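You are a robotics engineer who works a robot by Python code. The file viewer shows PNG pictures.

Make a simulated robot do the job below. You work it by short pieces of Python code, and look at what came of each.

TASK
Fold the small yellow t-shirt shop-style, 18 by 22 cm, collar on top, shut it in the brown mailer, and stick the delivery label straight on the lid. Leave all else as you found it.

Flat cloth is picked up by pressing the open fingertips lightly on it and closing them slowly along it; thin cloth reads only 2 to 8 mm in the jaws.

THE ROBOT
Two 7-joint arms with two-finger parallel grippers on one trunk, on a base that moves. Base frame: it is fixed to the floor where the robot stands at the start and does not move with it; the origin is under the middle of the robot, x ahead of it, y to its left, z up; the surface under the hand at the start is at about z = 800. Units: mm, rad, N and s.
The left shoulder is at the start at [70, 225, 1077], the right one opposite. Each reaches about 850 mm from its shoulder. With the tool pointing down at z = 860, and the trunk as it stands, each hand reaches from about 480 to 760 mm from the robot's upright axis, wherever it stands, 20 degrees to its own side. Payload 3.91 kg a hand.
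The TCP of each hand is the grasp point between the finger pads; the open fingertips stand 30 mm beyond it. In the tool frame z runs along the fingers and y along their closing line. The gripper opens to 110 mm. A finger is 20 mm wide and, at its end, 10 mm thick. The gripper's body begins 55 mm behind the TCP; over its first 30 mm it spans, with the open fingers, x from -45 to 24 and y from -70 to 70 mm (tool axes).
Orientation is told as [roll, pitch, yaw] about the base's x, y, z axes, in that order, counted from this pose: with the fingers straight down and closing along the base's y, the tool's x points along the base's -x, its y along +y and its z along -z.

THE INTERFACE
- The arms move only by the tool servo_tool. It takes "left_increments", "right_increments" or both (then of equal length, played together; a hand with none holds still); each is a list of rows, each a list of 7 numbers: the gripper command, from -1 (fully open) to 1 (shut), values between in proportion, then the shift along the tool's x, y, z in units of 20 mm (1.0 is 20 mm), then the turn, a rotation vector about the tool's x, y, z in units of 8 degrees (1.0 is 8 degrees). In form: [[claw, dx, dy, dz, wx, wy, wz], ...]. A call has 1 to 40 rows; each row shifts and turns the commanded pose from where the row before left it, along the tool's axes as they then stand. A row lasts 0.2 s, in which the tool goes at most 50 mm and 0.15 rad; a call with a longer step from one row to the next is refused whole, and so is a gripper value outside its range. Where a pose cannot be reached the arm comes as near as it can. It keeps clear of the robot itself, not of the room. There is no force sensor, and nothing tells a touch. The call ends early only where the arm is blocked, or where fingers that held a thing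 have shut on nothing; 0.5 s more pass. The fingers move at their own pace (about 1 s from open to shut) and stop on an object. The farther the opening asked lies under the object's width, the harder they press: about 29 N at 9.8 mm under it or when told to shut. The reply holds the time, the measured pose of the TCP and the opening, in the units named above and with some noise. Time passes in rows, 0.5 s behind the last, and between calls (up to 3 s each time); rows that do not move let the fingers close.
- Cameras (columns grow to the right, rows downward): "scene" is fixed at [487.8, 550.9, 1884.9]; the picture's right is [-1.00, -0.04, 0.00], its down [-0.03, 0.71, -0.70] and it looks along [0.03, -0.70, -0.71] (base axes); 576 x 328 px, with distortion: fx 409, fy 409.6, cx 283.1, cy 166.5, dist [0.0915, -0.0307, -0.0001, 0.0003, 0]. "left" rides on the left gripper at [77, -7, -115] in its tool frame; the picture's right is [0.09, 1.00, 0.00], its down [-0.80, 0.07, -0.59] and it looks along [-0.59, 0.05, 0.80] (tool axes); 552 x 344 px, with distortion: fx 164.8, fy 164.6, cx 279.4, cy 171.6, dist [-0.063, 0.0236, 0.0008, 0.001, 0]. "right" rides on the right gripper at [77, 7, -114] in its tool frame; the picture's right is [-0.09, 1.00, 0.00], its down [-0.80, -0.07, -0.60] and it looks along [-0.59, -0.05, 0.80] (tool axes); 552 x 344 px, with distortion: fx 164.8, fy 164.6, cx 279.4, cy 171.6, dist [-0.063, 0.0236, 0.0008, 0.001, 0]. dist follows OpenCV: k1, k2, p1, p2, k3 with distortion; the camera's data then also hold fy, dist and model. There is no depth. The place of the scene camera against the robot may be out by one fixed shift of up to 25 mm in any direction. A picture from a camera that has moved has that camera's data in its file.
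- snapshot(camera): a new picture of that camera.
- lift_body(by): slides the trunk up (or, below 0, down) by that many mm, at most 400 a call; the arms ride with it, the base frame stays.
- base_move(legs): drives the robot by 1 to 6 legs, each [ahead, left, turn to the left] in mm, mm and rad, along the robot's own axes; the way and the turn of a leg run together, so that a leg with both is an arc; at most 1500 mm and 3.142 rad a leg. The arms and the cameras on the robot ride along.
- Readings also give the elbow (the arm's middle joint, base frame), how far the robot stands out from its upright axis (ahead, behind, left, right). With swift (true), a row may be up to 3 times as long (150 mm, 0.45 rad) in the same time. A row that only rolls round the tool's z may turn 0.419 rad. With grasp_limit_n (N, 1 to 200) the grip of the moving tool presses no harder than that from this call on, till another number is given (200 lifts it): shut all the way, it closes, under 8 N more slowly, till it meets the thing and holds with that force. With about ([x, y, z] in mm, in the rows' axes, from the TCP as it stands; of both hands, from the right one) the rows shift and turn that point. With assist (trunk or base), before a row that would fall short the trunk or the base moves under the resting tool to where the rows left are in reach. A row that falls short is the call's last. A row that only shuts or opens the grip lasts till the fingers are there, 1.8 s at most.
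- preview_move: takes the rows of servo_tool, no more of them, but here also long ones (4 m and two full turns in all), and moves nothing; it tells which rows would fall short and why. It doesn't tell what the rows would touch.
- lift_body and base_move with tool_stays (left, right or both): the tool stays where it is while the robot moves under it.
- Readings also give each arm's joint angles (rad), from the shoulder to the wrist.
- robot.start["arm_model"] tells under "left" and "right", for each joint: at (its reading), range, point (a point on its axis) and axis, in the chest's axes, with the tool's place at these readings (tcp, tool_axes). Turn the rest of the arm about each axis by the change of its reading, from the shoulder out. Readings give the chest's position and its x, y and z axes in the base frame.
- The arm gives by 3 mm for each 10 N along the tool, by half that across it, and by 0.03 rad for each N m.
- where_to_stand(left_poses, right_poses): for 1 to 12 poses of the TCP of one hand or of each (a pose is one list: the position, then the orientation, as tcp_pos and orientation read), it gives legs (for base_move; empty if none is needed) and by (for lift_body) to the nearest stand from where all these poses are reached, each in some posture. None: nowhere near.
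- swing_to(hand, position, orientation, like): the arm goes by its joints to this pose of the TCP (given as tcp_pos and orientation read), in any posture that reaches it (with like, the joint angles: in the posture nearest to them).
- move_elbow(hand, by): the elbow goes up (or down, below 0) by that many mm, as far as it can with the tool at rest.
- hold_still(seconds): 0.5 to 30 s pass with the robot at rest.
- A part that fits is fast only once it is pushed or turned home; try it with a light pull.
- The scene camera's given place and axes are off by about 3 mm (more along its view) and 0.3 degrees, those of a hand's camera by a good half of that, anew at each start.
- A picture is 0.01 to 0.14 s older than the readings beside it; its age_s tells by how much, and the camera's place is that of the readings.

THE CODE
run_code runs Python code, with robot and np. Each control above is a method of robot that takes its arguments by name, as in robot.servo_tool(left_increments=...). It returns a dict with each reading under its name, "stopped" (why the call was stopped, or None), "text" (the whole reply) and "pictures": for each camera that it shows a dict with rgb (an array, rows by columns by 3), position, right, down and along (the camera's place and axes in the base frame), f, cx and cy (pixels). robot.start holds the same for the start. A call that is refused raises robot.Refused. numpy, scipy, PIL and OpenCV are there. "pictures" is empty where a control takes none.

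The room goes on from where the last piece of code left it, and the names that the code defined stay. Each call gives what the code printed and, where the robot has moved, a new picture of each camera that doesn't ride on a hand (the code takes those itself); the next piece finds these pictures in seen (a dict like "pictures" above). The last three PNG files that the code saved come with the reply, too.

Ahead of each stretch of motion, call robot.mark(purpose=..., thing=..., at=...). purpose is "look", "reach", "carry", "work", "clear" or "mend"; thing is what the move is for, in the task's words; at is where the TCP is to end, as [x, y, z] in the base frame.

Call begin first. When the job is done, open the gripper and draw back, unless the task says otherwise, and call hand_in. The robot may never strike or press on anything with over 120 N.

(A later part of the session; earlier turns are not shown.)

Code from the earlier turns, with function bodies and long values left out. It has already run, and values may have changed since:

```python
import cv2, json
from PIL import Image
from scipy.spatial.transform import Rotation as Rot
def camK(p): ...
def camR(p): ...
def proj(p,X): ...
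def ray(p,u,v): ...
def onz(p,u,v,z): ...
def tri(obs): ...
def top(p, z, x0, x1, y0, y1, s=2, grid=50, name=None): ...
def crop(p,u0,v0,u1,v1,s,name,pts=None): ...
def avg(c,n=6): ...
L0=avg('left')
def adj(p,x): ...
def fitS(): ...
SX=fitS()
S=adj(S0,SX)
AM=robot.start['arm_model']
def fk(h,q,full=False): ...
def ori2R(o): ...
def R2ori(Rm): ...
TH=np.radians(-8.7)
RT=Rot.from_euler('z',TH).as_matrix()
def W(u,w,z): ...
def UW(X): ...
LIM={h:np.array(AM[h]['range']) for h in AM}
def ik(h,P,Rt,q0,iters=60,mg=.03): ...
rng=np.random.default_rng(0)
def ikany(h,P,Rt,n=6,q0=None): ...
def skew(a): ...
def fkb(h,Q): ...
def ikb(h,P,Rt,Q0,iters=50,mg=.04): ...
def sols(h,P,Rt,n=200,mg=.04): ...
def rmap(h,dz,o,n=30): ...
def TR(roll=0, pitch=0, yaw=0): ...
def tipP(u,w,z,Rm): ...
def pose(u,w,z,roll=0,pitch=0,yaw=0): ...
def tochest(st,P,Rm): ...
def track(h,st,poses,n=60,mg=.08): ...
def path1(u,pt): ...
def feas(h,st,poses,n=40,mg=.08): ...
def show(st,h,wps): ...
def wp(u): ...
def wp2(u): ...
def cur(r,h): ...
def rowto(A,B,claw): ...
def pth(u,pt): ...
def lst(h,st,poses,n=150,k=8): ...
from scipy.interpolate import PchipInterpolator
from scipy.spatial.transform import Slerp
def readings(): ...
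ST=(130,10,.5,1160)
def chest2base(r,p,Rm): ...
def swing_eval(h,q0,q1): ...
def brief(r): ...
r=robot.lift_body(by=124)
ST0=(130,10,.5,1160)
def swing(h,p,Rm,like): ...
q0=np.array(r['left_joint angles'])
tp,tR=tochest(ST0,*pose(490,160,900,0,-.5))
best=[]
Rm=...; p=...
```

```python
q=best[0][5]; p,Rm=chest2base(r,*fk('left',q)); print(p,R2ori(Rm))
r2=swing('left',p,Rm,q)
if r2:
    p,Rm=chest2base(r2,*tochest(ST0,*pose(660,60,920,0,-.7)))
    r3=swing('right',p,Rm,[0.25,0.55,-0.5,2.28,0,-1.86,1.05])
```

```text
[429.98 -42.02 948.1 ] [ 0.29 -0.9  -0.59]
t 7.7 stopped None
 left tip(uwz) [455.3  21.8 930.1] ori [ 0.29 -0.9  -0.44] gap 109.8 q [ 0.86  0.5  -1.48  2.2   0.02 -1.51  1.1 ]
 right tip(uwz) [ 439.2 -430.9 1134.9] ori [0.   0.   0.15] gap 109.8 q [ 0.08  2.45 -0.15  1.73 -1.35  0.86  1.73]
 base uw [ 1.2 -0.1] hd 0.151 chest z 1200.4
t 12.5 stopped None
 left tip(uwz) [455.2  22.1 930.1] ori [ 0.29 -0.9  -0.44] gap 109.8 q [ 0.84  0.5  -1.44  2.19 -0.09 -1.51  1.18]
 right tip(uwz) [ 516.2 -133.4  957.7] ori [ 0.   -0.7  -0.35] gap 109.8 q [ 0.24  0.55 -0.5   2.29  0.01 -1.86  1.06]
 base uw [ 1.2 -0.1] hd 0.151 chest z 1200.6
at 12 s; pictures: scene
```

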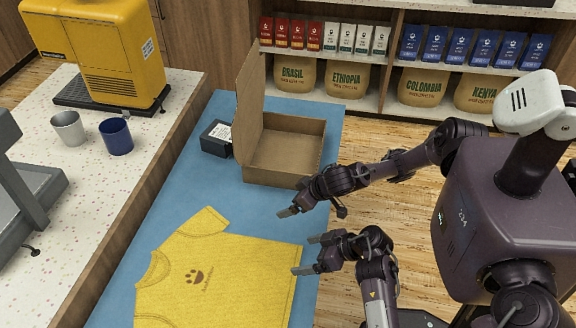

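```python
L2=avg('left',4);R2=avg('right',4);S2=adj(avg('scene',4),SX); rr2=r3
def base_to(r,u,w,hd,**kw):
    b=r['robot x, y, heading']; d=W(u,w,0)[:2]-b[:2]; th=TH+hd-b[2]
    a=-(b[2]+th/2); v=np.array([[np.cos(a),-np.sin(a)],[np.sin(a),np.cos(a)]])@d/np.sinc(th/2/np.pi)
    r=robot.base_move(legs=[[float(v[0]),float(v[1]),float(th)]],**kw); brief(r); return r
r=base_to(r3,130,10,.5)
L3=avg('left',4);R3=avg('right',4)
def big(p,name,s=3): Image.fromarray(cv2.resize(p['rgb'],None,fx=s,fy=s,interpolation=cv2.INTER_CUBIC)).save(name)
big(L3,'a.png',2);big(R3,'b.png',2);big(R2,'c.png',2)
```

```text
t 14.6 stopped None
 left tip(uwz) [549.  187.7 930.1] ori [ 0.29 -0.9  -0.09] gap 109.8 q [ 0.84  0.5  -1.44  2.19 -0.09 -1.51  1.18]
 right tip(uwz) [659.8  62.7 957.9] ori [ 0.  -0.7 -0. ] gap 109.8 q [ 0.24  0.55 -0.5   2.3   0.01 -1.87  1.06]
 base uw [129.6   9.7] hd 0.504 chest z 1200.6
at 15 s; pictures: scene, a.png, b.png, c.png
```

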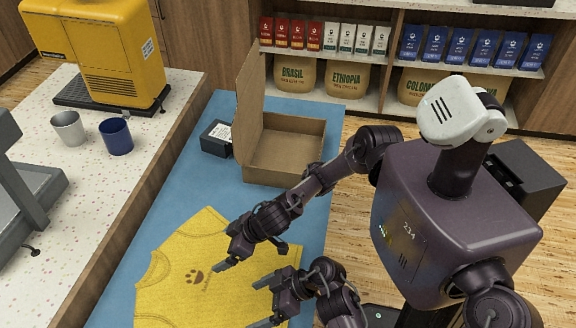

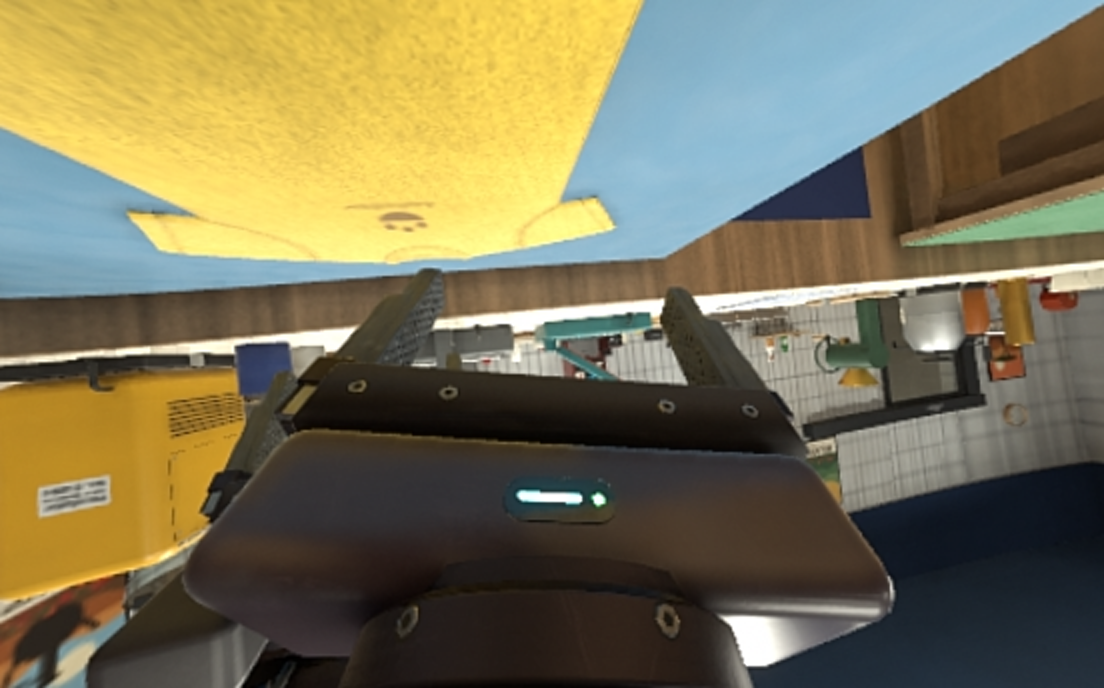

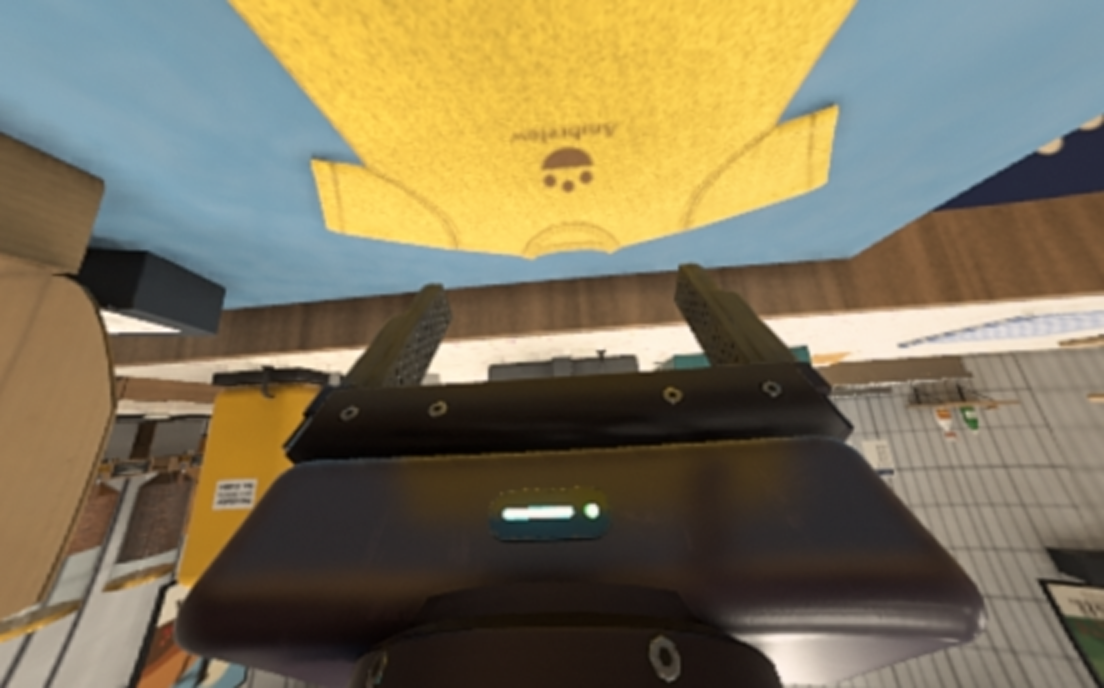

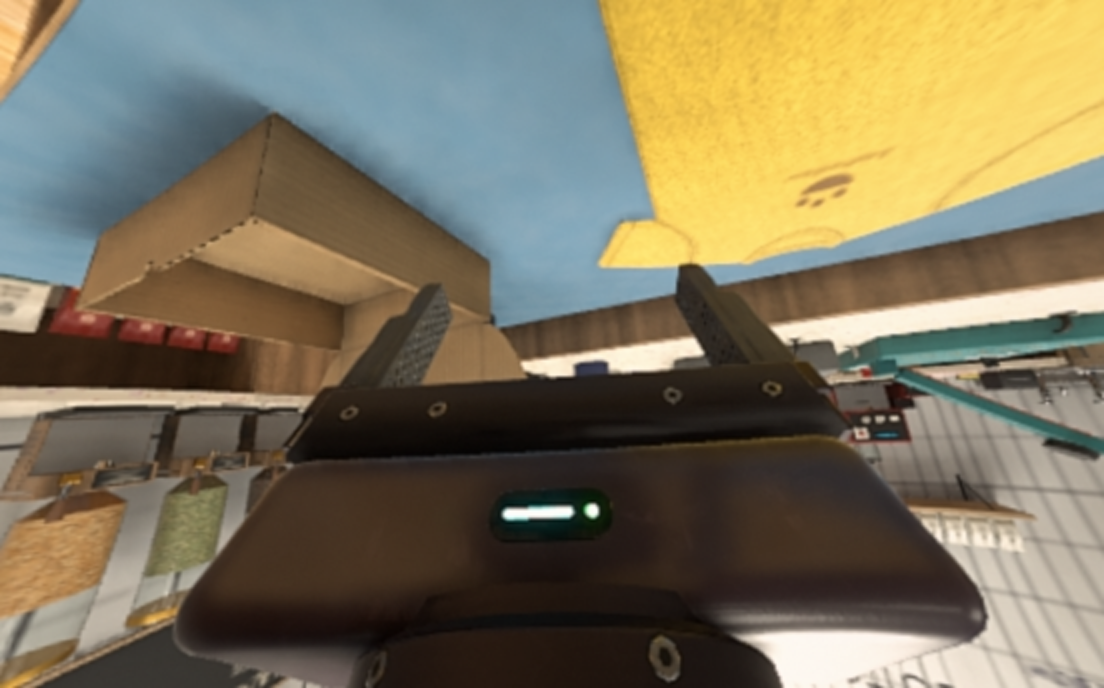

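```python
def topT(p,z,u0,u1,w0,w1,s=2,grid=50,name=None):
    q=dict(p)
    for k in ['position','right','down','along']: q[k]=UW(p[k])
    return top(q,z,u0,u1,w0,w1,s,grid,name)
a=topT(R3,802,440,950,-230,370,1.4);b=topT(S,802,440,950,-230,370,1.4)
Image.fromarray(np.hstack([a,b])).save('a.png')
crop(R3,140,30,440,140,5,'b.png')
crop(R2,20,40,330,200,5,'c.png')
```

```text
at 15 s; pictures: a.png, b.png, c.png
```

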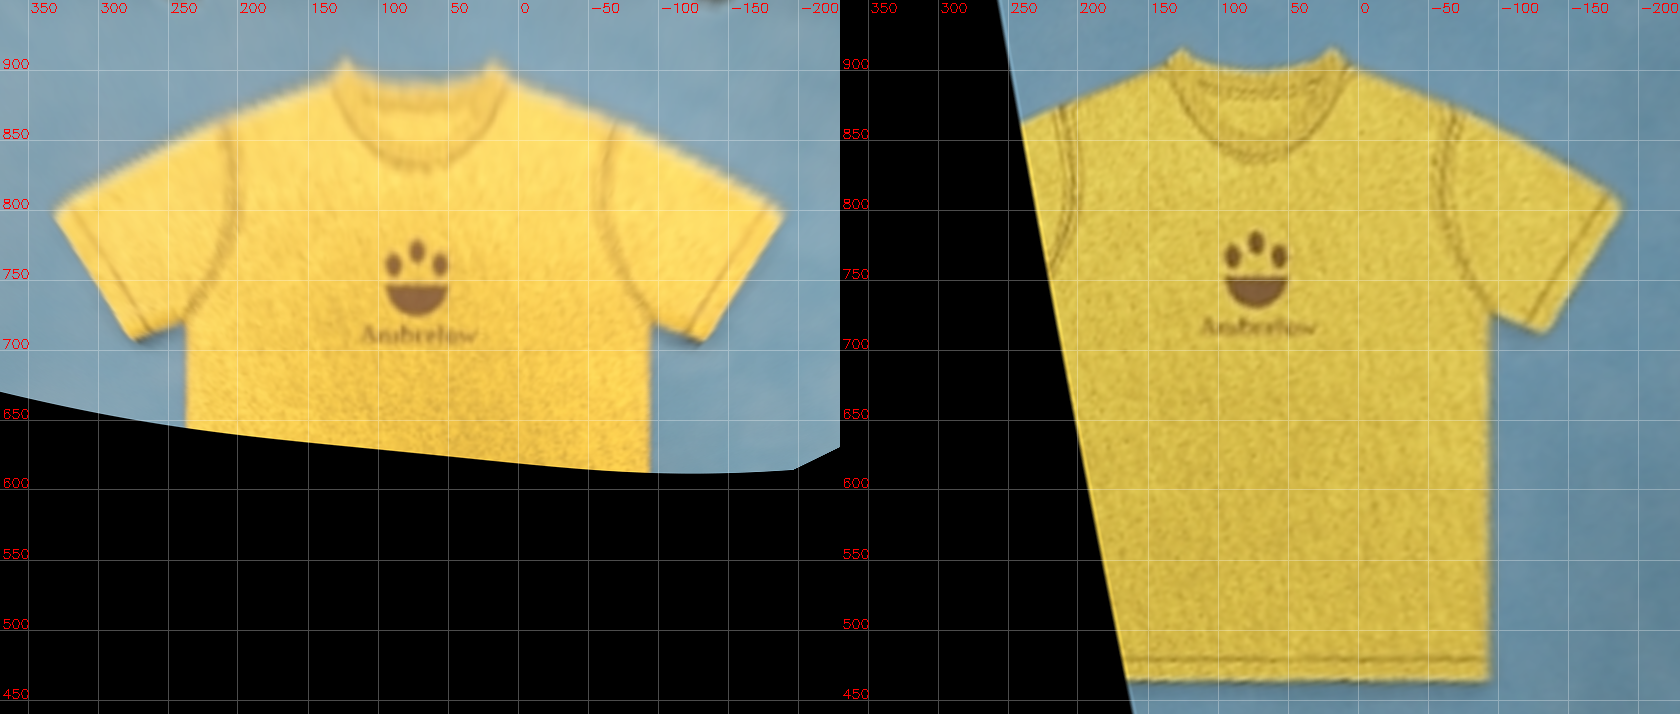

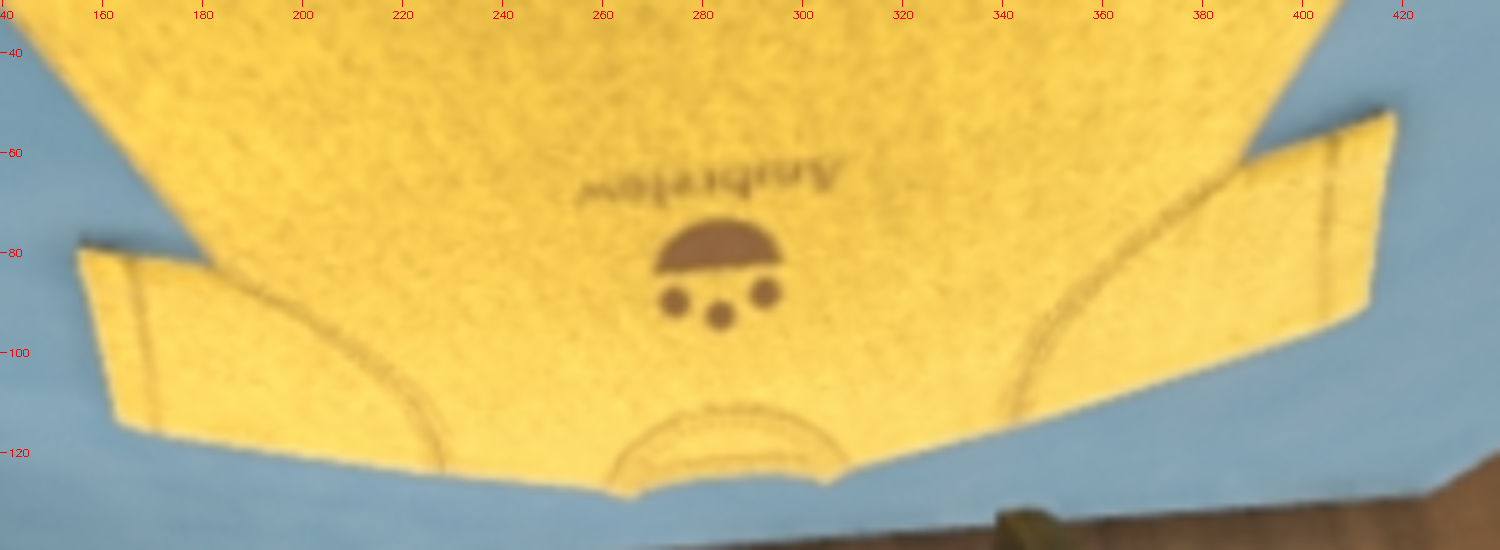

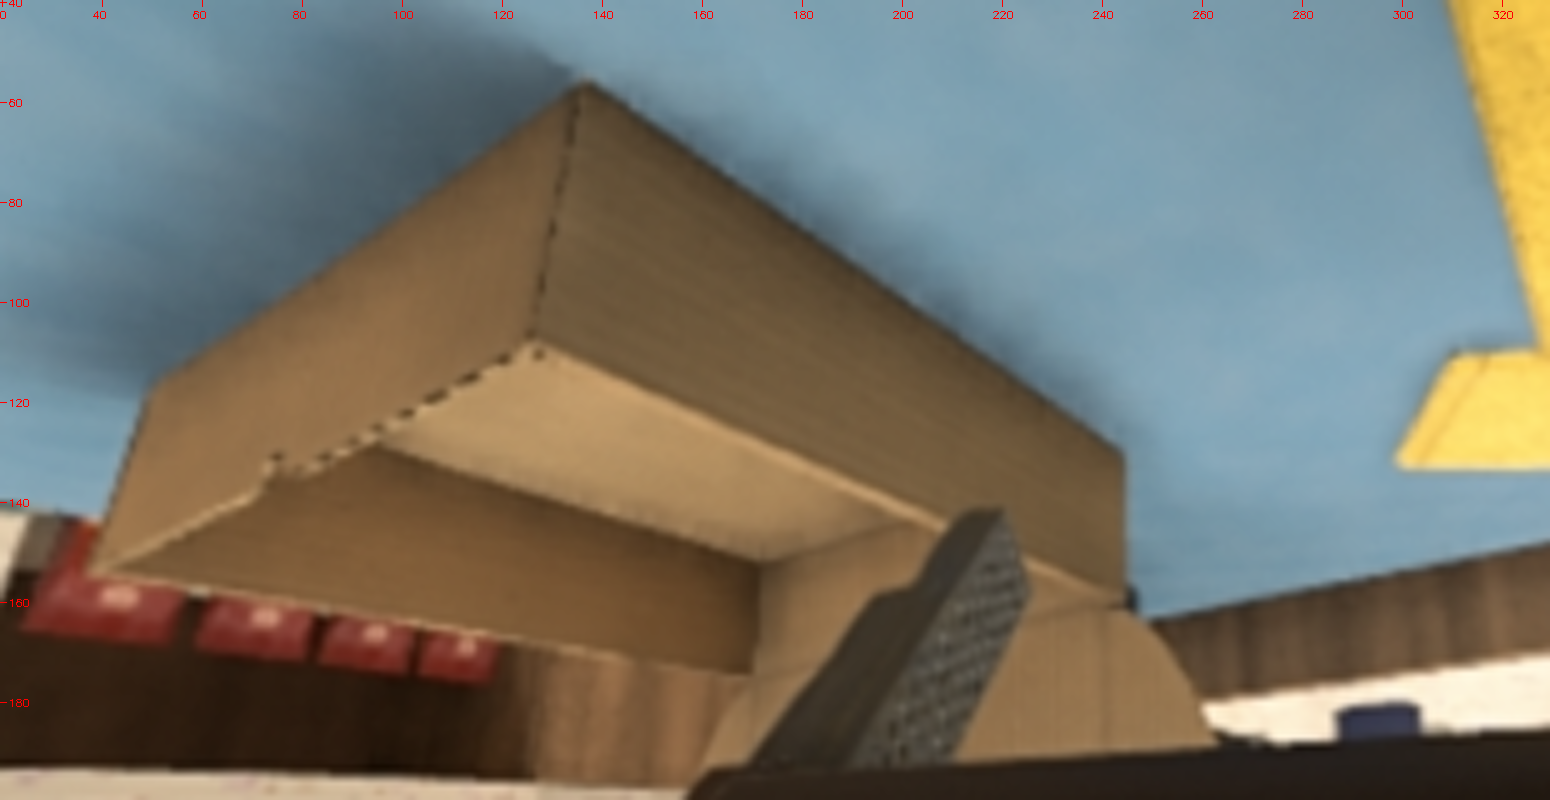

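```python
CMD={};GRIP={'left':-1,'right':-1}
def sync(r):
    for h in ['left','right']: CMD[h]=cur(r,h)
sync(r)
def g2c(gap): return float(np.clip(1-gap/55,-1,1))
def curve(h,wps,start=None):
    ps=[start or CMD[h]]+list(wps); return ps
def mkrows(paths,v=22,wv=.11,n=None,gaps=None,ease=True,gspan=(0,1)):
    # paths: {hand:[poses]}; equal count of waypoints; shared timing
    hs=list(paths);K=len(paths[hs[0]]);ps={h:[CMD[h]]+list(paths[h]) for h in hs}
    seg=np.array([max(max(np.linalg.norm(ps[h][i+1][0]-ps[h][i][0])/v,np.linalg.norm(Rot.from_matrix(ps[h][i][1].T@ps[h][i+1][1]).as_rotvec())/wv) for h in hs) for i in range(K)])+1e-3
    T=np.r_[0,np.cumsum(seg)]
    if n is None: n=max(1,int(np.ceil(T[-1]+(1.5 if ease and T[-1]>1 else 0))))
    if ease and n>3:
        wgt=np.ones(n);wgt[0]=wgt[-1]=.45;wgt[1]=wgt[-2]=.8
    else: wgt=np.ones(n)
    ts=np.minimum(np.cumsum(wgt)/wgt.sum()*T[-1],T[-1])
    rows={}
    for h in hs:
        Pp=PchipInterpolator(T,np.array([p[0] for p in ps[h]]))(ts) if K>1 else ps[h][0][0]+np.outer(ts/T[-1],ps[h][1][0]-ps[h][0][0])
        Rr=Slerp(T,Rot.from_matrix([p[1] for p in ps[h]]))(ts).as_matrix()
        g0=GRIP[h]; g1=g0 if not gaps or h not in gaps else g2c(gaps[h])
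        A=CMD[h];rows[h]=[]
        for i in range(n):
            f=1 if gspan[1]==gspan[0] and (i+1)/n>gspan[0] else (0 if gspan[1]==gspan[0] else np.clip(((i+1)/n-gspan[0])/(gspan[1]-gspan[0]),0,1))
            B=(Pp[i],Rr[i]);rows[h].append(rowto(A,B,g0+(g1-g0)*f));A=B
    return rows
def prev(paths,**kw):
    rows={h:[] for h in paths}
    for h in paths:
        A=CMD[h]
        for B in paths[h]: rows[h].append(rowto(A,B,GRIP[h]));A=B
    print(robot.preview_move(**{h+'_increments':rows[h] for h in rows})['text'])
def go(paths,v=22,wv=.11,n=None,gaps=None,ease=True,gspan=(0,0),check=True,quiet=False,**kw):
    global r
    rows=mkrows(paths,v,wv,n,gaps,ease,gspan); N=len(next(iter(rows.values())))
    if check and N<=40:
        t=robot.preview_move(**{h+'_increments':rows[h] for h in rows})['text']
        if 'short' in t and 'no row' not in t.lower(): raise RuntimeError(t)
    for i in range(0,N,40):
        r=robot.servo_tool(**{h+'_increments':rows[h][i:i+40] for h in rows},**kw)
        if r['stopped'] or 'short' in r['text']: print('!!',r['text']); sync(r); brief(r); raise RuntimeError('stopped')
    for h in rows: CMD[h]=paths[h][-1]; GRIP[h]=rows[h][-1][0]
    if not quiet: brief(r)
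    return r
def fold1(u,pt,du=0): return [pose(u,162,830,0,pt),pose(u,162,805,0,pt),pose(u+du,140,940,0,pt),pose(u+du,130,940,0,pt),pose(u+du,50,860,0,pt),pose(u+du,-40,750,0,pt),pose(u+du,-40,930,0,pt),pose(u+du,60,840,-.1,pt),pose(u+du,140,770,-.4,pt)]
prev({'left':fold1(497,-.5),'right':fold1(866,-.5)})
```

```text
left hand would fall short: row 7 (row 7: the arm would meet the robot's body; short by 80.0 mm and 0.0 rad; another posture of the arm reaches the last pose; with assist the robot looks for a place from which the rows are in reach)
at 15 s; pictures: scene
```

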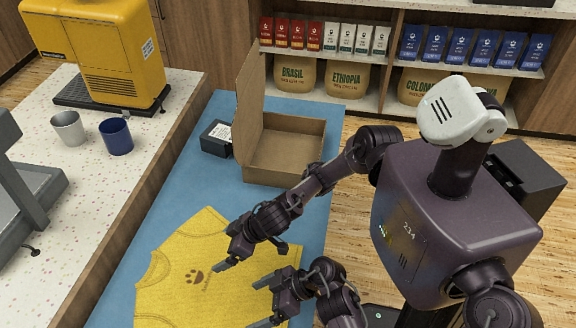

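```python
def fold1(u,pt,du,w0,z2,pt2): return [pose(u,162,830,0,pt),pose(u,162,805,0,pt),pose(u+du,w0+180,940,0,pt2),pose(u+du,w0+90,860,0,pt2),pose(u+du,w0,750,0,pt2),pose(u+du,w0,z2,0,pt2),pose(u+du,w0+100,z2-90,-.1,pt2),pose(u+du,w0+180,z2-160,-.4,pt2)]
for a in [(0,0,930),(20,-20,930),(0,-20,900),(20,0,930),(0,-40,880)]:
  for p2 in [-.5,-.65]:
    print(a,p2); prev({'left':fold1(497,-.5,*a,p2),'right':fold1(866,-.5,*a,p2)})
```

```text
(0, 0, 930) -0.5
left hand would fall short: row 3, 6, 8 (row 3: the arm would meet the robot's body; short by 28.0 mm and 0.0 rad; another posture of the arm reaches the last pose; with assist the robot looks for a place from which the rows are in reach)
right hand would fall short: row 8 (row 8: the arm is stretched; short by 3.0 mm and 0.0 rad; the last pose is in reach with the trunk moved by -50.0 mm; with assist the robot looks for a place from which the rows are in reach)
(0, 0, 930) -0.65
every row is in reach
(20, -20, 930) -0.5
left hand would fall short: row 3, 6 (row 3: the arm would meet the robot's body; short by 17.0 mm and 0.0 rad; another posture of the arm reaches the last pose; with assist the robot looks for a place from which the rows are in reach)
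right hand would fall short: row 8 (row 8: the arm is stretched; short by 6.0 mm and 0.017 rad; the last pose is in reach with the trunk moved by -50.0 mm; with assist the robot looks for a place from which the rows are in reach)
(20, -20, 930) -0.65
every row is in reach
(0, -20, 900) -0.5
left hand would fall short: row 3, 6 (row 3: the arm would meet the robot's body; short by 17.0 mm and 0.0 rad; another posture of the arm reaches the last pose; with assist the robot looks for a place from which the rows are in reach)
right hand would fall short: row 8 (row 8: the arm is stretched; short by 3.0 mm and 0.0 rad; the last pose is in reach with the trunk moved by -50.0 mm; with assist the robot looks for a place from which the rows are in reach)
(0, -20, 900) -0.65
every row is in reach
(20, 0, 930) -0.5
left hand would fall short: row 3, 6, 8 (row 3: the arm would meet the robot's body; short by 29.0 mm and 0.0 rad; another posture of the arm reaches the last pose; with assist the robot looks for a place from which the rows are in reach)
right hand would fall short: row 8 (row 8: the arm is stretched; short by 18.0 mm and 0.052 rad; the last pose is in reach with the trunk moved by -50.0 mm; with assist the robot looks for a place from which the rows are in reach)
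(20, 0, 930) -0.65
every row is in reach
(0, -40, 880) -0.5
left hand would fall short: row 6 (row 6: the arm would meet the robot's body; short by 34.0 mm and 0.0 rad; another posture of the arm reaches the last pose; with assist the robot looks for a place from which the rows are in reach)
(0, -40, 880) -0.65
left hand would fall short: row 6 (row 6: the arm would meet the robot's body; short by 45.0 mm and 0.0 rad; another posture of the arm reaches the last pose; with assist the robot looks for a place from which the rows are in reach)
at 15 s; pictures: scene
```

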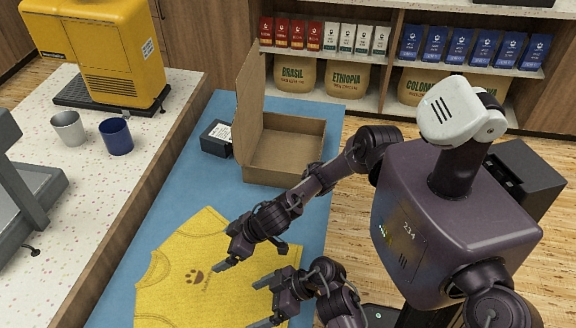

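```python
def mark(p,t,P): robot.mark(purpose=p,thing=t,at=[float(x) for x in P])
PT=-.55
tl=pose(497,162,820,0,PT);trr=pose(864,162,820,0,PT)
mark('reach','yellow t-shirt',tl[0])
go({'left':[pose(515,170,870,0.05,-.65),tl],'right':[pose(820,145,880,0,-.6),trr]},v=28,gaps={'left':50,'right':50},gspan=(0,.6))
L4=avg('left',4);R4=avg('right',4)
big(L4,'a.png',2);big(R4,'b.png',2)
a=topT(R4,802,700,950,0,300,2.5);b=topT(R3,802,700,950,0,300,2.5)
Image.fromarray(np.hstack([a,b])).save('c.png')
zs=[robot.hold_still] 
print(r['text'])
```

```text
t 18.1 stopped None
 left tip(uwz) [497.2 161.8 819.6] ori [-0.   -0.55  0.  ] gap 51.7 q [ 0.08  0.32 -0.88  2.12 -0.19 -1.4   0.65]
 right tip(uwz) [864.2 162.1 821.1] ori [-0.   -0.55  0.  ] gap 49.0 q [ 0.67  0.18 -0.45  1.14 -0.02 -1.33  0.87]
 base uw [129.7   9.7] hd 0.504 chest z 1200.6
t: 18.1
left_tcp_pos: [500.4, 87.2, 845.1]
left_orientation: [-0.003, -0.553, -0.15]
left_finger_gap: 51.7
left_joint angles: [0.08, 0.323, -0.88, 2.115, -0.187, -1.4, 0.651]
left_elbow: [124.0, 314.0, 913.0]
right_tcp_pos: [863.2, 31.9, 846.6]
right_orientation: [0.0, -0.553, -0.15]
right_finger_gap: 49.0
right_joint angles: [0.674, 0.185, -0.447, 1.145, -0.024, -1.328, 0.867]
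right_elbow: [475.0, -172.0, 980.0]
left joints allow a turn about the tool's z of: [6.109, -3.665]
right joints allow a turn about the tool's z of: [2.793, -6.109]
trunk travel left (down, up): [-696.0, 244.0]
robot x, y, heading: [129.7, -10.0, 0.352]
stands out: [740.0, 260.0, 380.0, 340.0]
chest position: [133.7, -8.2, 1200.6]
chest axes: [[0.9389, 0.3442, -0.0037], [-0.3442, 0.9389, 0.0004], [0.0036, 0.0009, 1.0]]
at 18 s; pictures: scene, a.png, b.png, c.png
```

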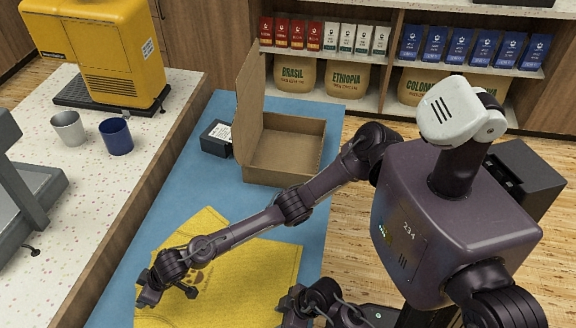

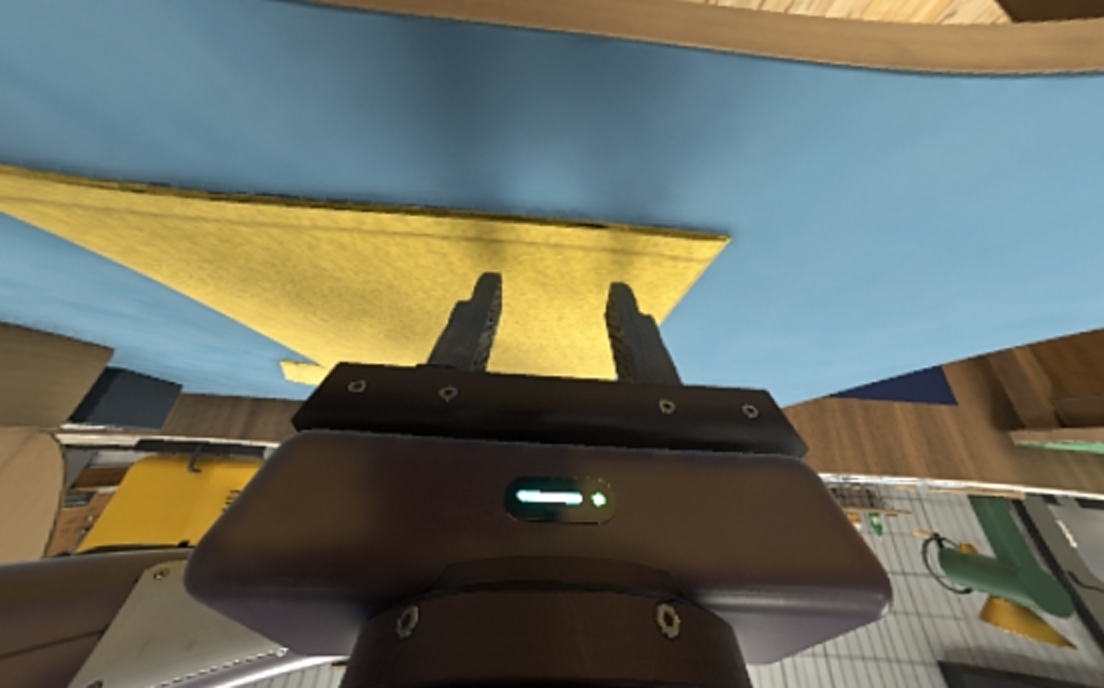

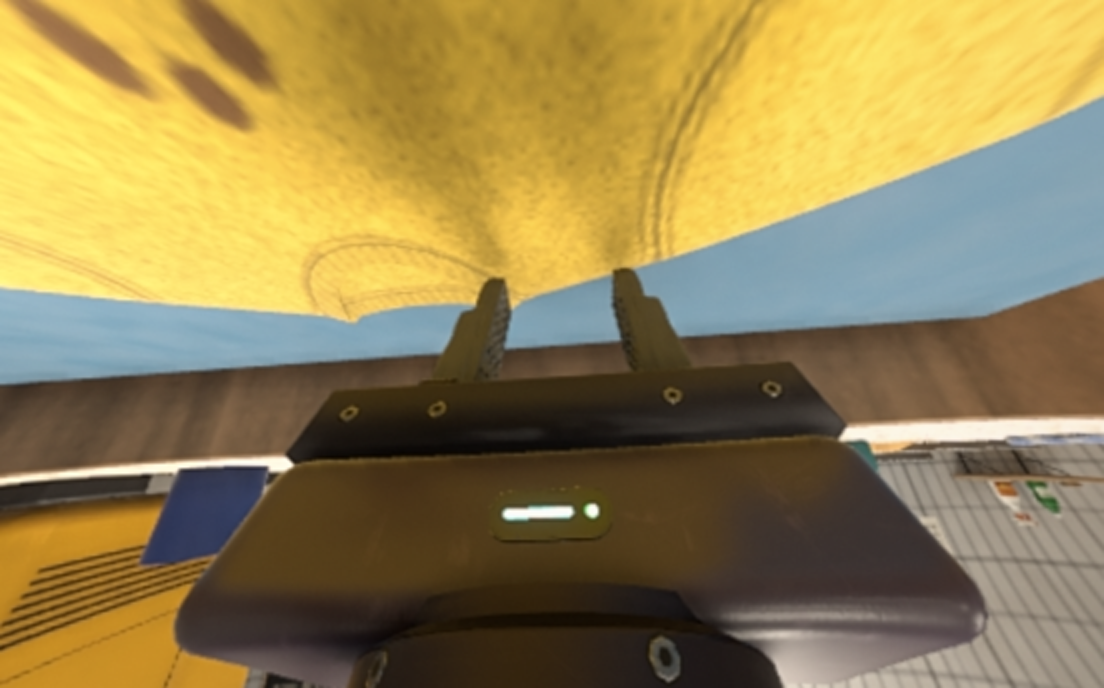

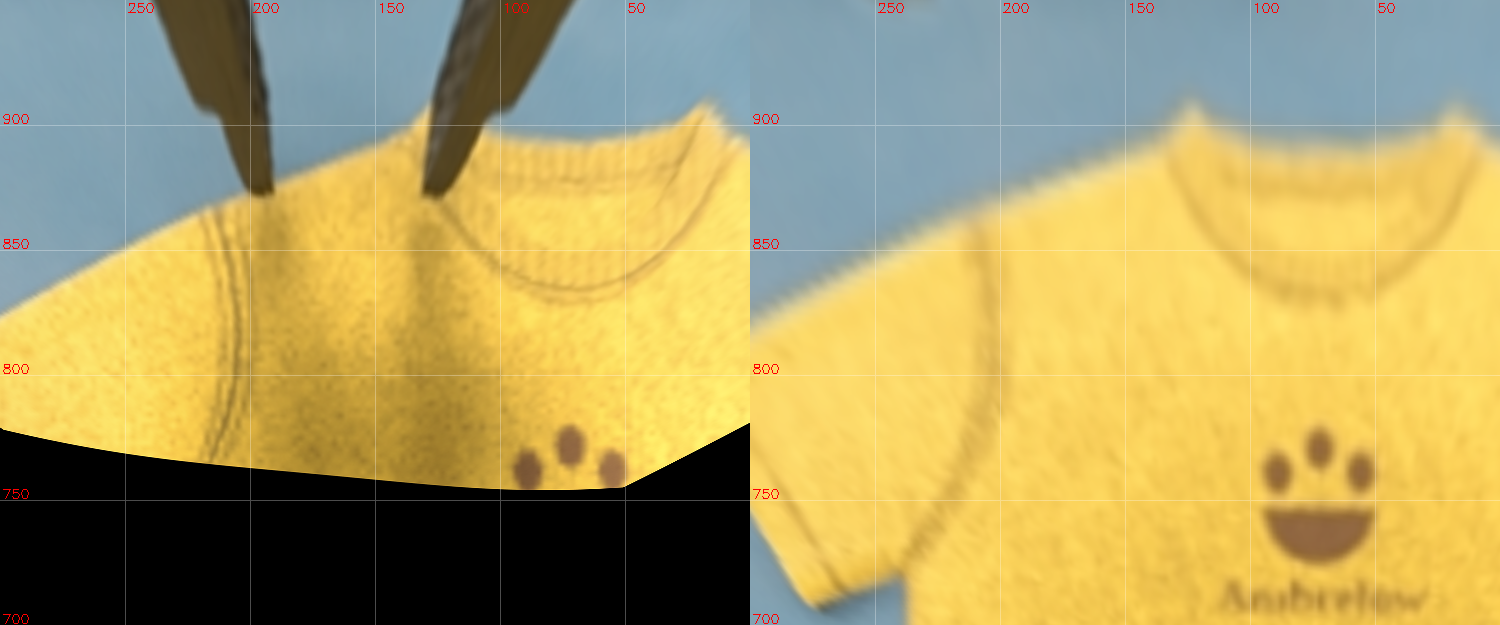

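```python
crop(L4,200,85,380,195,8,'a.png')
crop(L4,0,70,200,130,8,'b.png')
print(UW(onz(L4,365.5,119.5,802)),UW(onz(L4,250,108,802)))
print(tri([(L4,365.5,119.5),(L0,351.8,152.5)]))
```

```text
[466.21 235.92 802.  ] [465.78 133.44 802.  ]
(array([491.74, 159.45, 805.67]), [array([-0.9, -0.3]), array([0.3, 0.1])])
at 18 s; pictures: a.png, b.png
```

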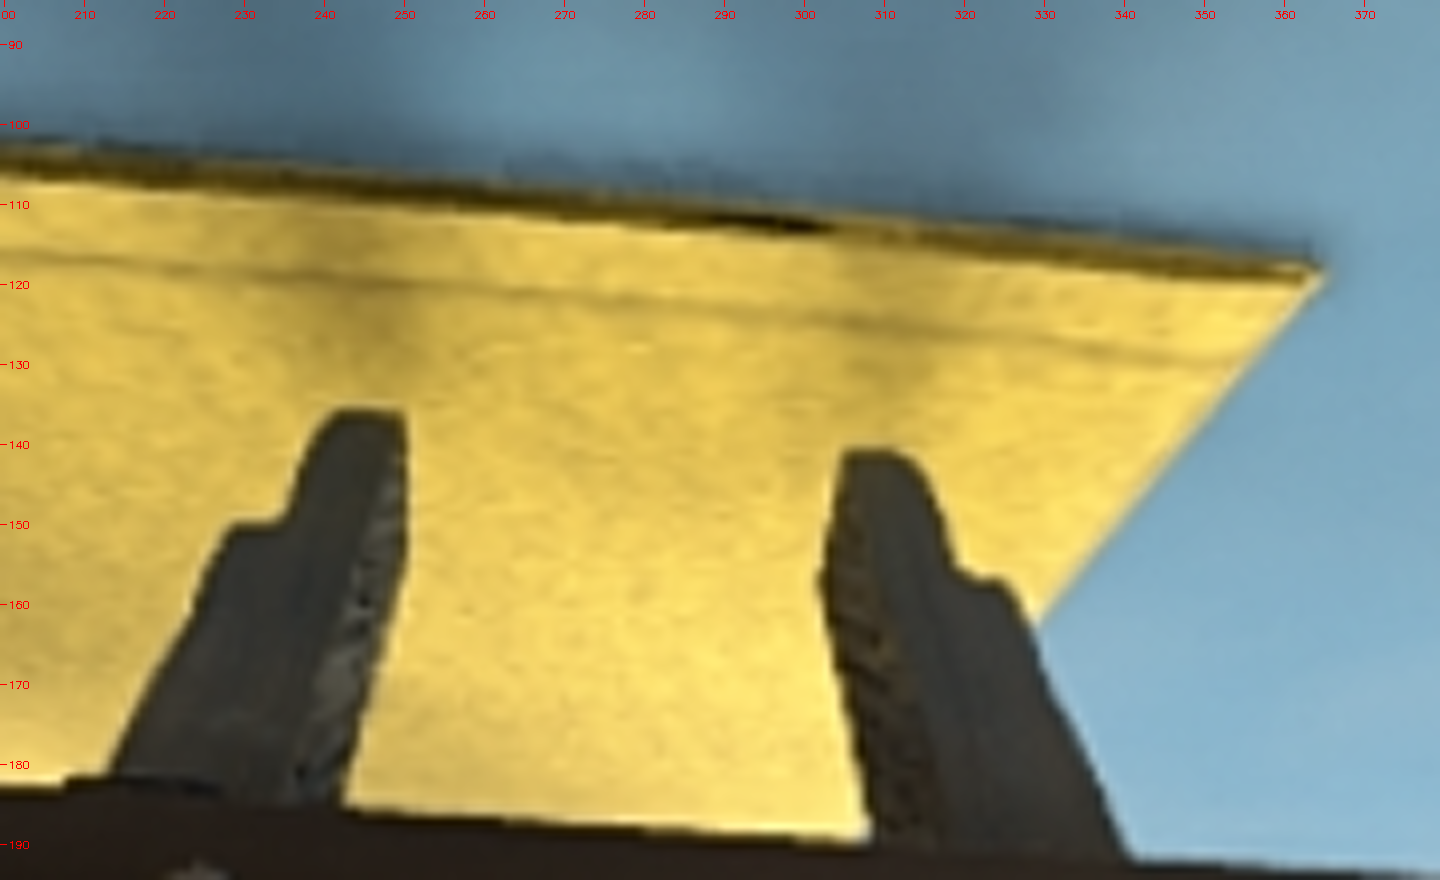

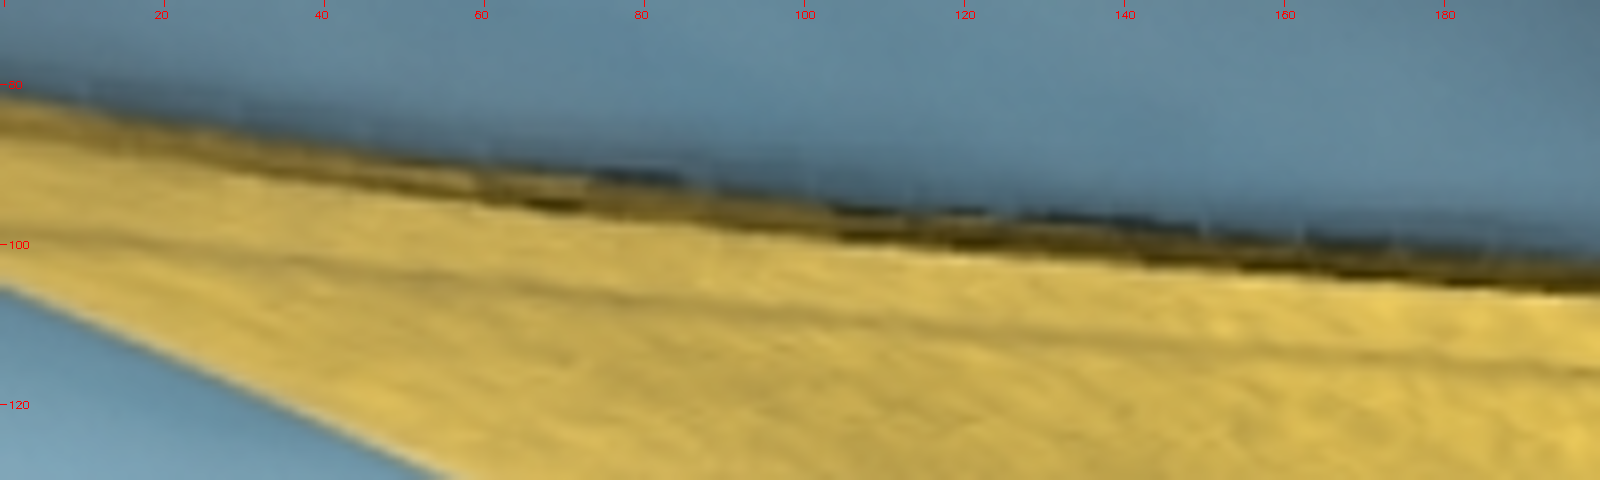

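```python
go({'left':[pose(499,162,805.5,0,PT)],'right':[pose(862,162,804.5,0,PT)]},n=4)
L5=avg('left',2);R5=avg('right',2)
crop(L5,200,85,380,195,6,'a.png');crop(R5,190,85,370,195,6,'b.png')
```

```text
t 19.5 stopped None
 left tip(uwz) [499.7 161.8 807.5] ori [-0.   -0.56  0.  ] gap 47.9 q [ 0.1   0.34 -0.91  2.08 -0.17 -1.36  0.67]
 right tip(uwz) [862.6 163.1 808.1] ori [-0.   -0.56 -0.  ] gap 49.0 q [ 0.67  0.18 -0.46  1.12 -0.01 -1.29  0.87]
 base uw [129.7   9.7] hd 0.504 chest z 1200.8
at 20 s; pictures: scene, a.png, b.png
```

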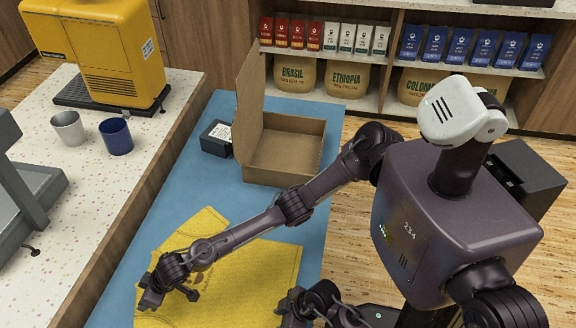

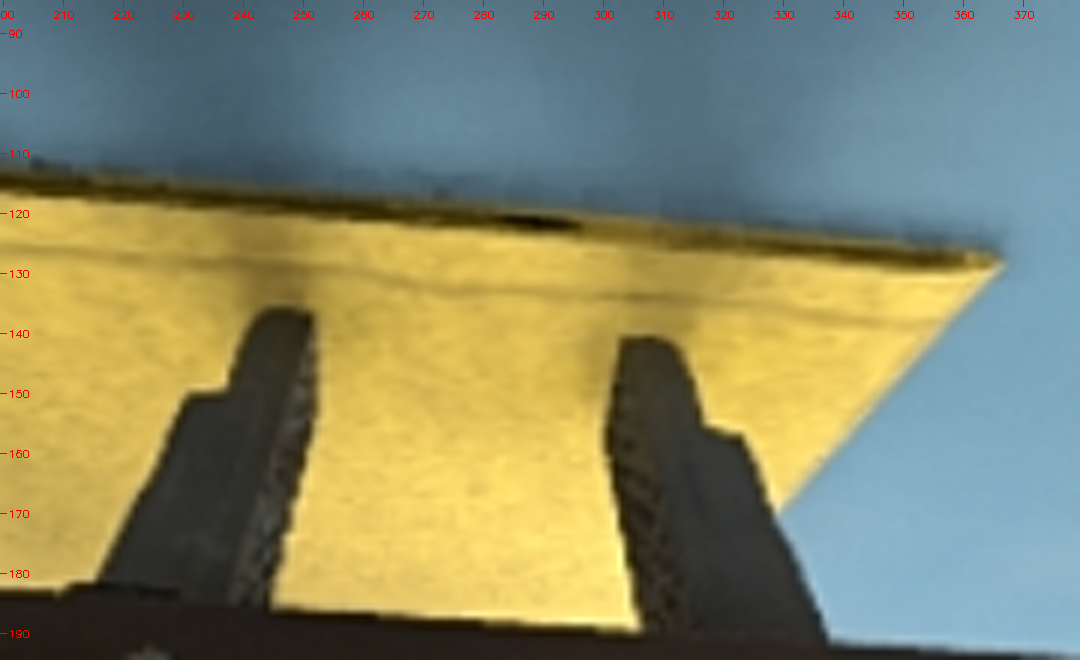

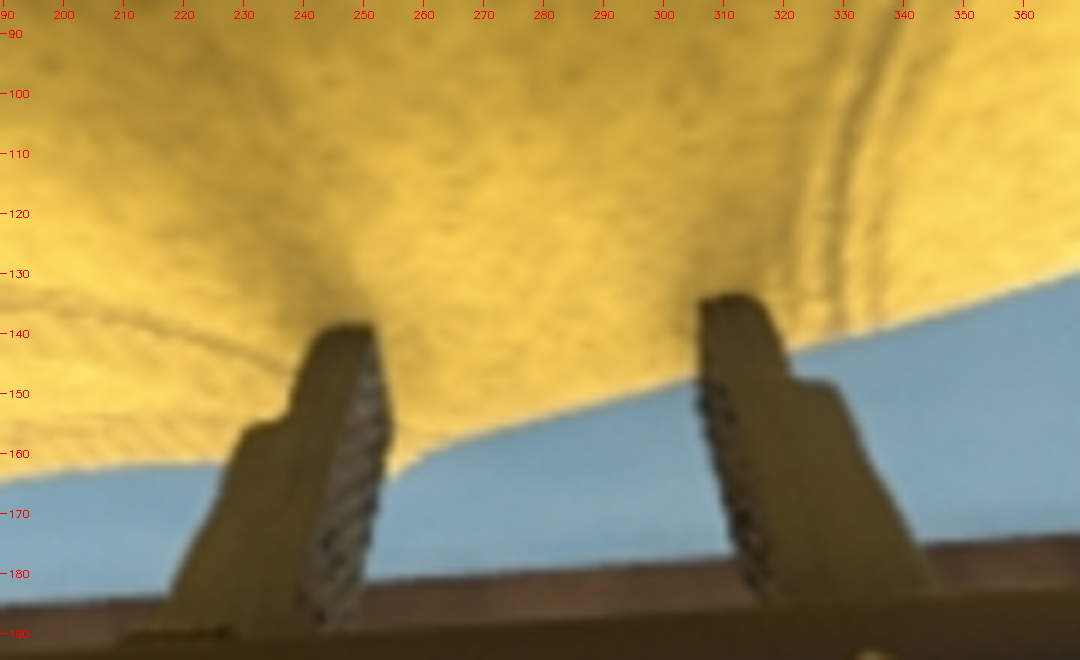

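```python
def grip(gaps,n=1,extra=0,**kw):
    global r
    rows={h:[[float(GRIP[h]+(g2c(gaps[h])-GRIP[h])*min(1,(i+1)/n)),0,0,0,0,0,0] for i in range(n+extra)] for h in gaps}
    r=robot.servo_tool(**{h+'_increments':rows[h] for h in rows},**kw)
    for h in gaps: GRIP[h]=g2c(gaps[h])
    brief(r); return r
grip({'left':0,'right':0},n=7)
L5=avg('left',2);R5=avg('right',2)
crop(L5,160,65,400,195,6,'a.png');crop(R5,160,65,400,195,6,'b.png')
```

```text
t 26.6 stopped None
 left tip(uwz) [499.2 162.  807.7] ori [ 0.   -0.55 -0.  ] gap 4.2 q [ 0.1   0.34 -0.91  2.08 -0.17 -1.37  0.66]
 right tip(uwz) [862.4 163.8 808.1] ori [-0.   -0.55  0.  ] gap 3.8 q [ 0.67  0.18 -0.46  1.11 -0.02 -1.3   0.87]
 base uw [129.7   9.7] hd 0.504 chest z 1200.7
at 27 s; pictures: scene, a.png, b.png
```

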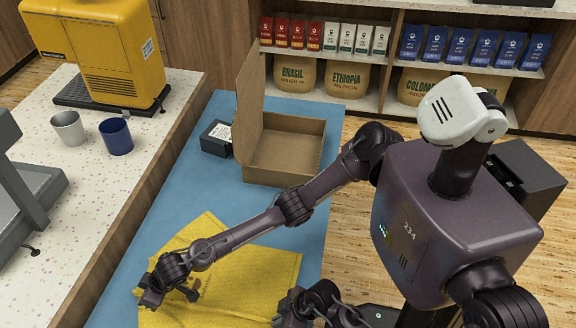

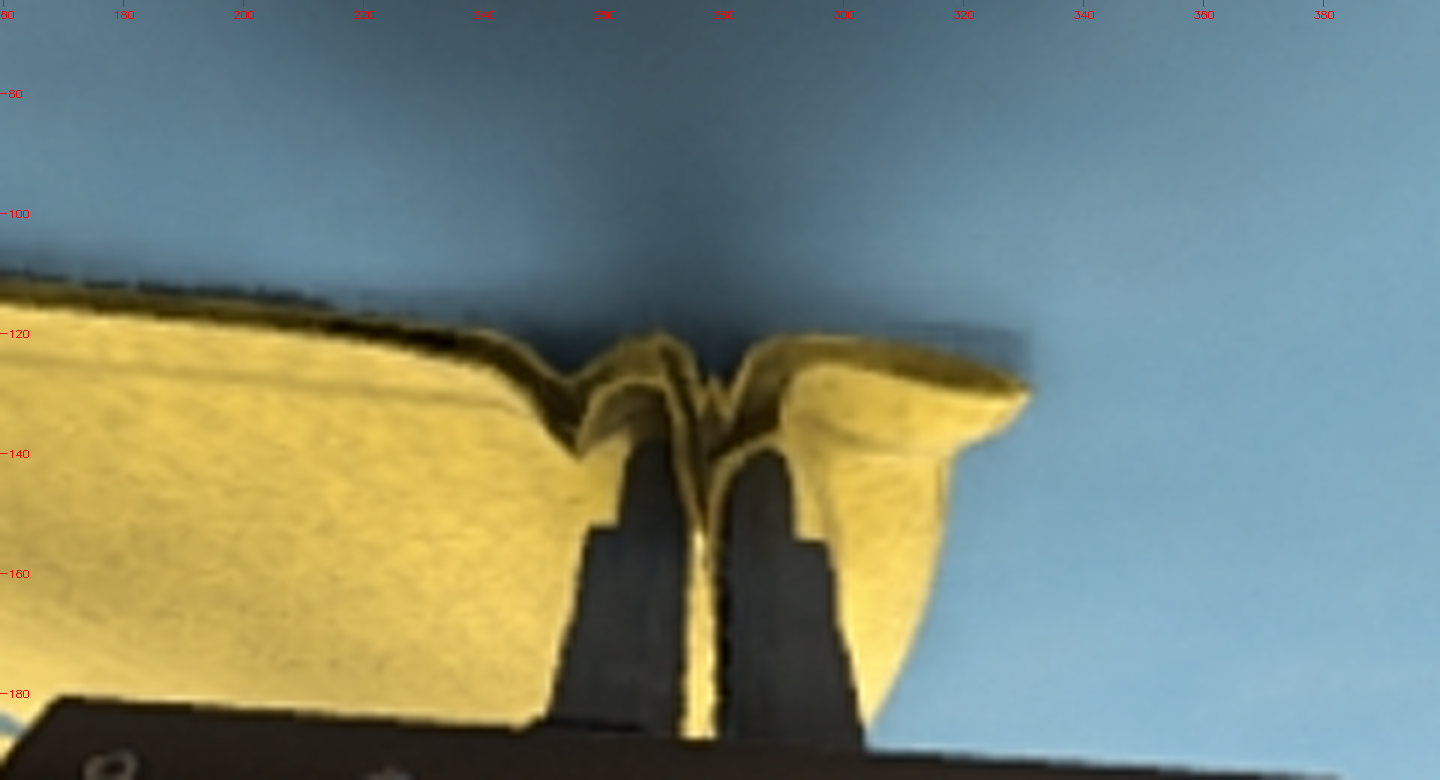

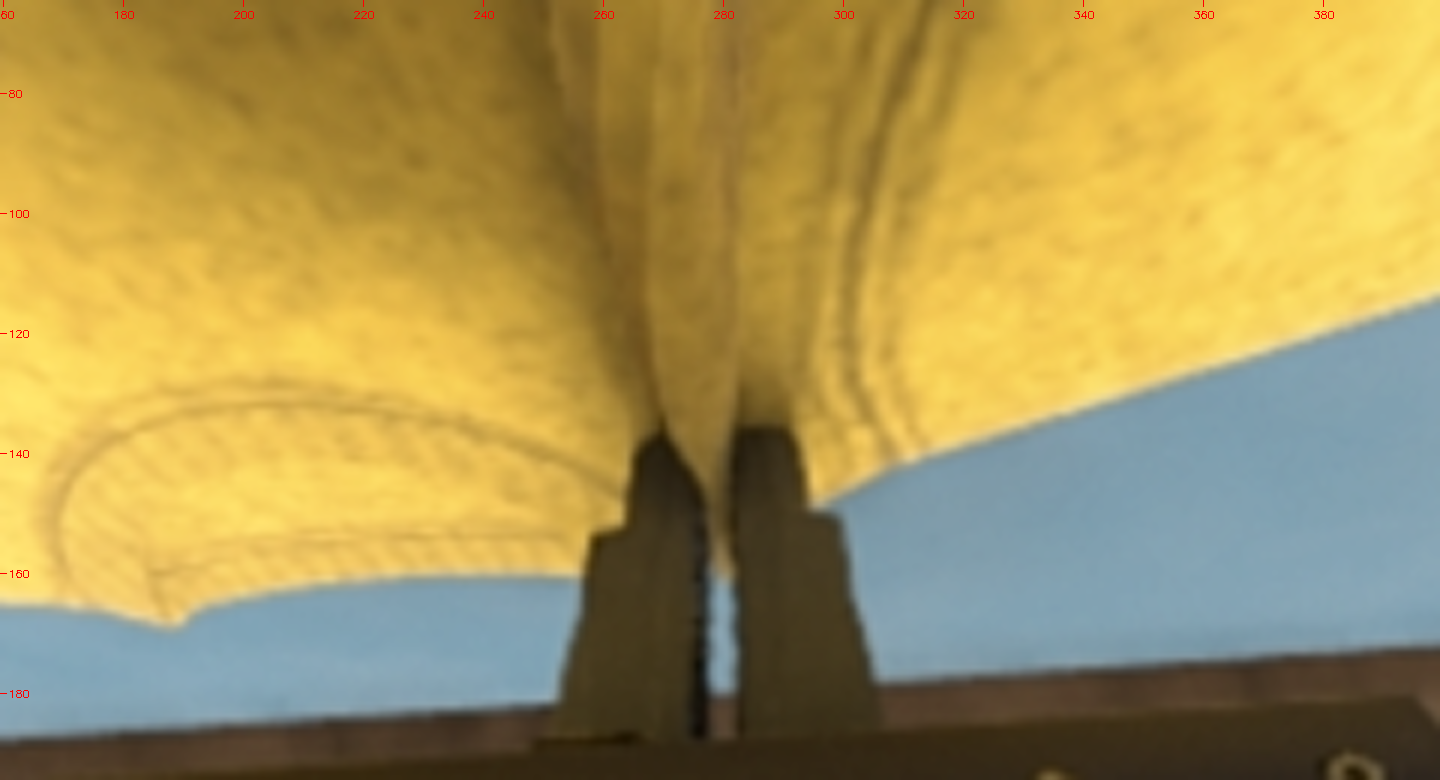

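```python
tl=pose(498,150,935,0,-.65);trr=pose(866,150,935,0,-.65)
mark('work','yellow t-shirt',tl[0]+[0,0,244])
go({'left':[pose(499,160,840,0,-.57),tl],'right':[pose(863,160,840,0,-.57),trr]},v=16)
L5=avg('left',2);R5=avg('right',2);S5=adj(avg('scene',3),SX)
big(L5,'a.png',2);big(R5,'b.png',2);crop(S5,80,150,380,328,4,'c.png')
```

```text
t 29.6 stopped None
 left tip(uwz) [498.3 149.3 934.8] ori [-0.   -0.65  0.  ] gap 4.2 q [ 0.14  0.19 -0.86  2.31 -0.19 -1.66  0.61]
 right tip(uwz) [865.8 150.3 935.9] ori [ 0.01 -0.65  0.  ] gap 3.8 q [ 0.71  0.24 -0.42  1.4  -0.02 -1.53  0.82]
 base uw [129.7   9.7] hd 0.504 chest z 1200.6
at 30 s; pictures: scene, a.png, b.png, c.png
```

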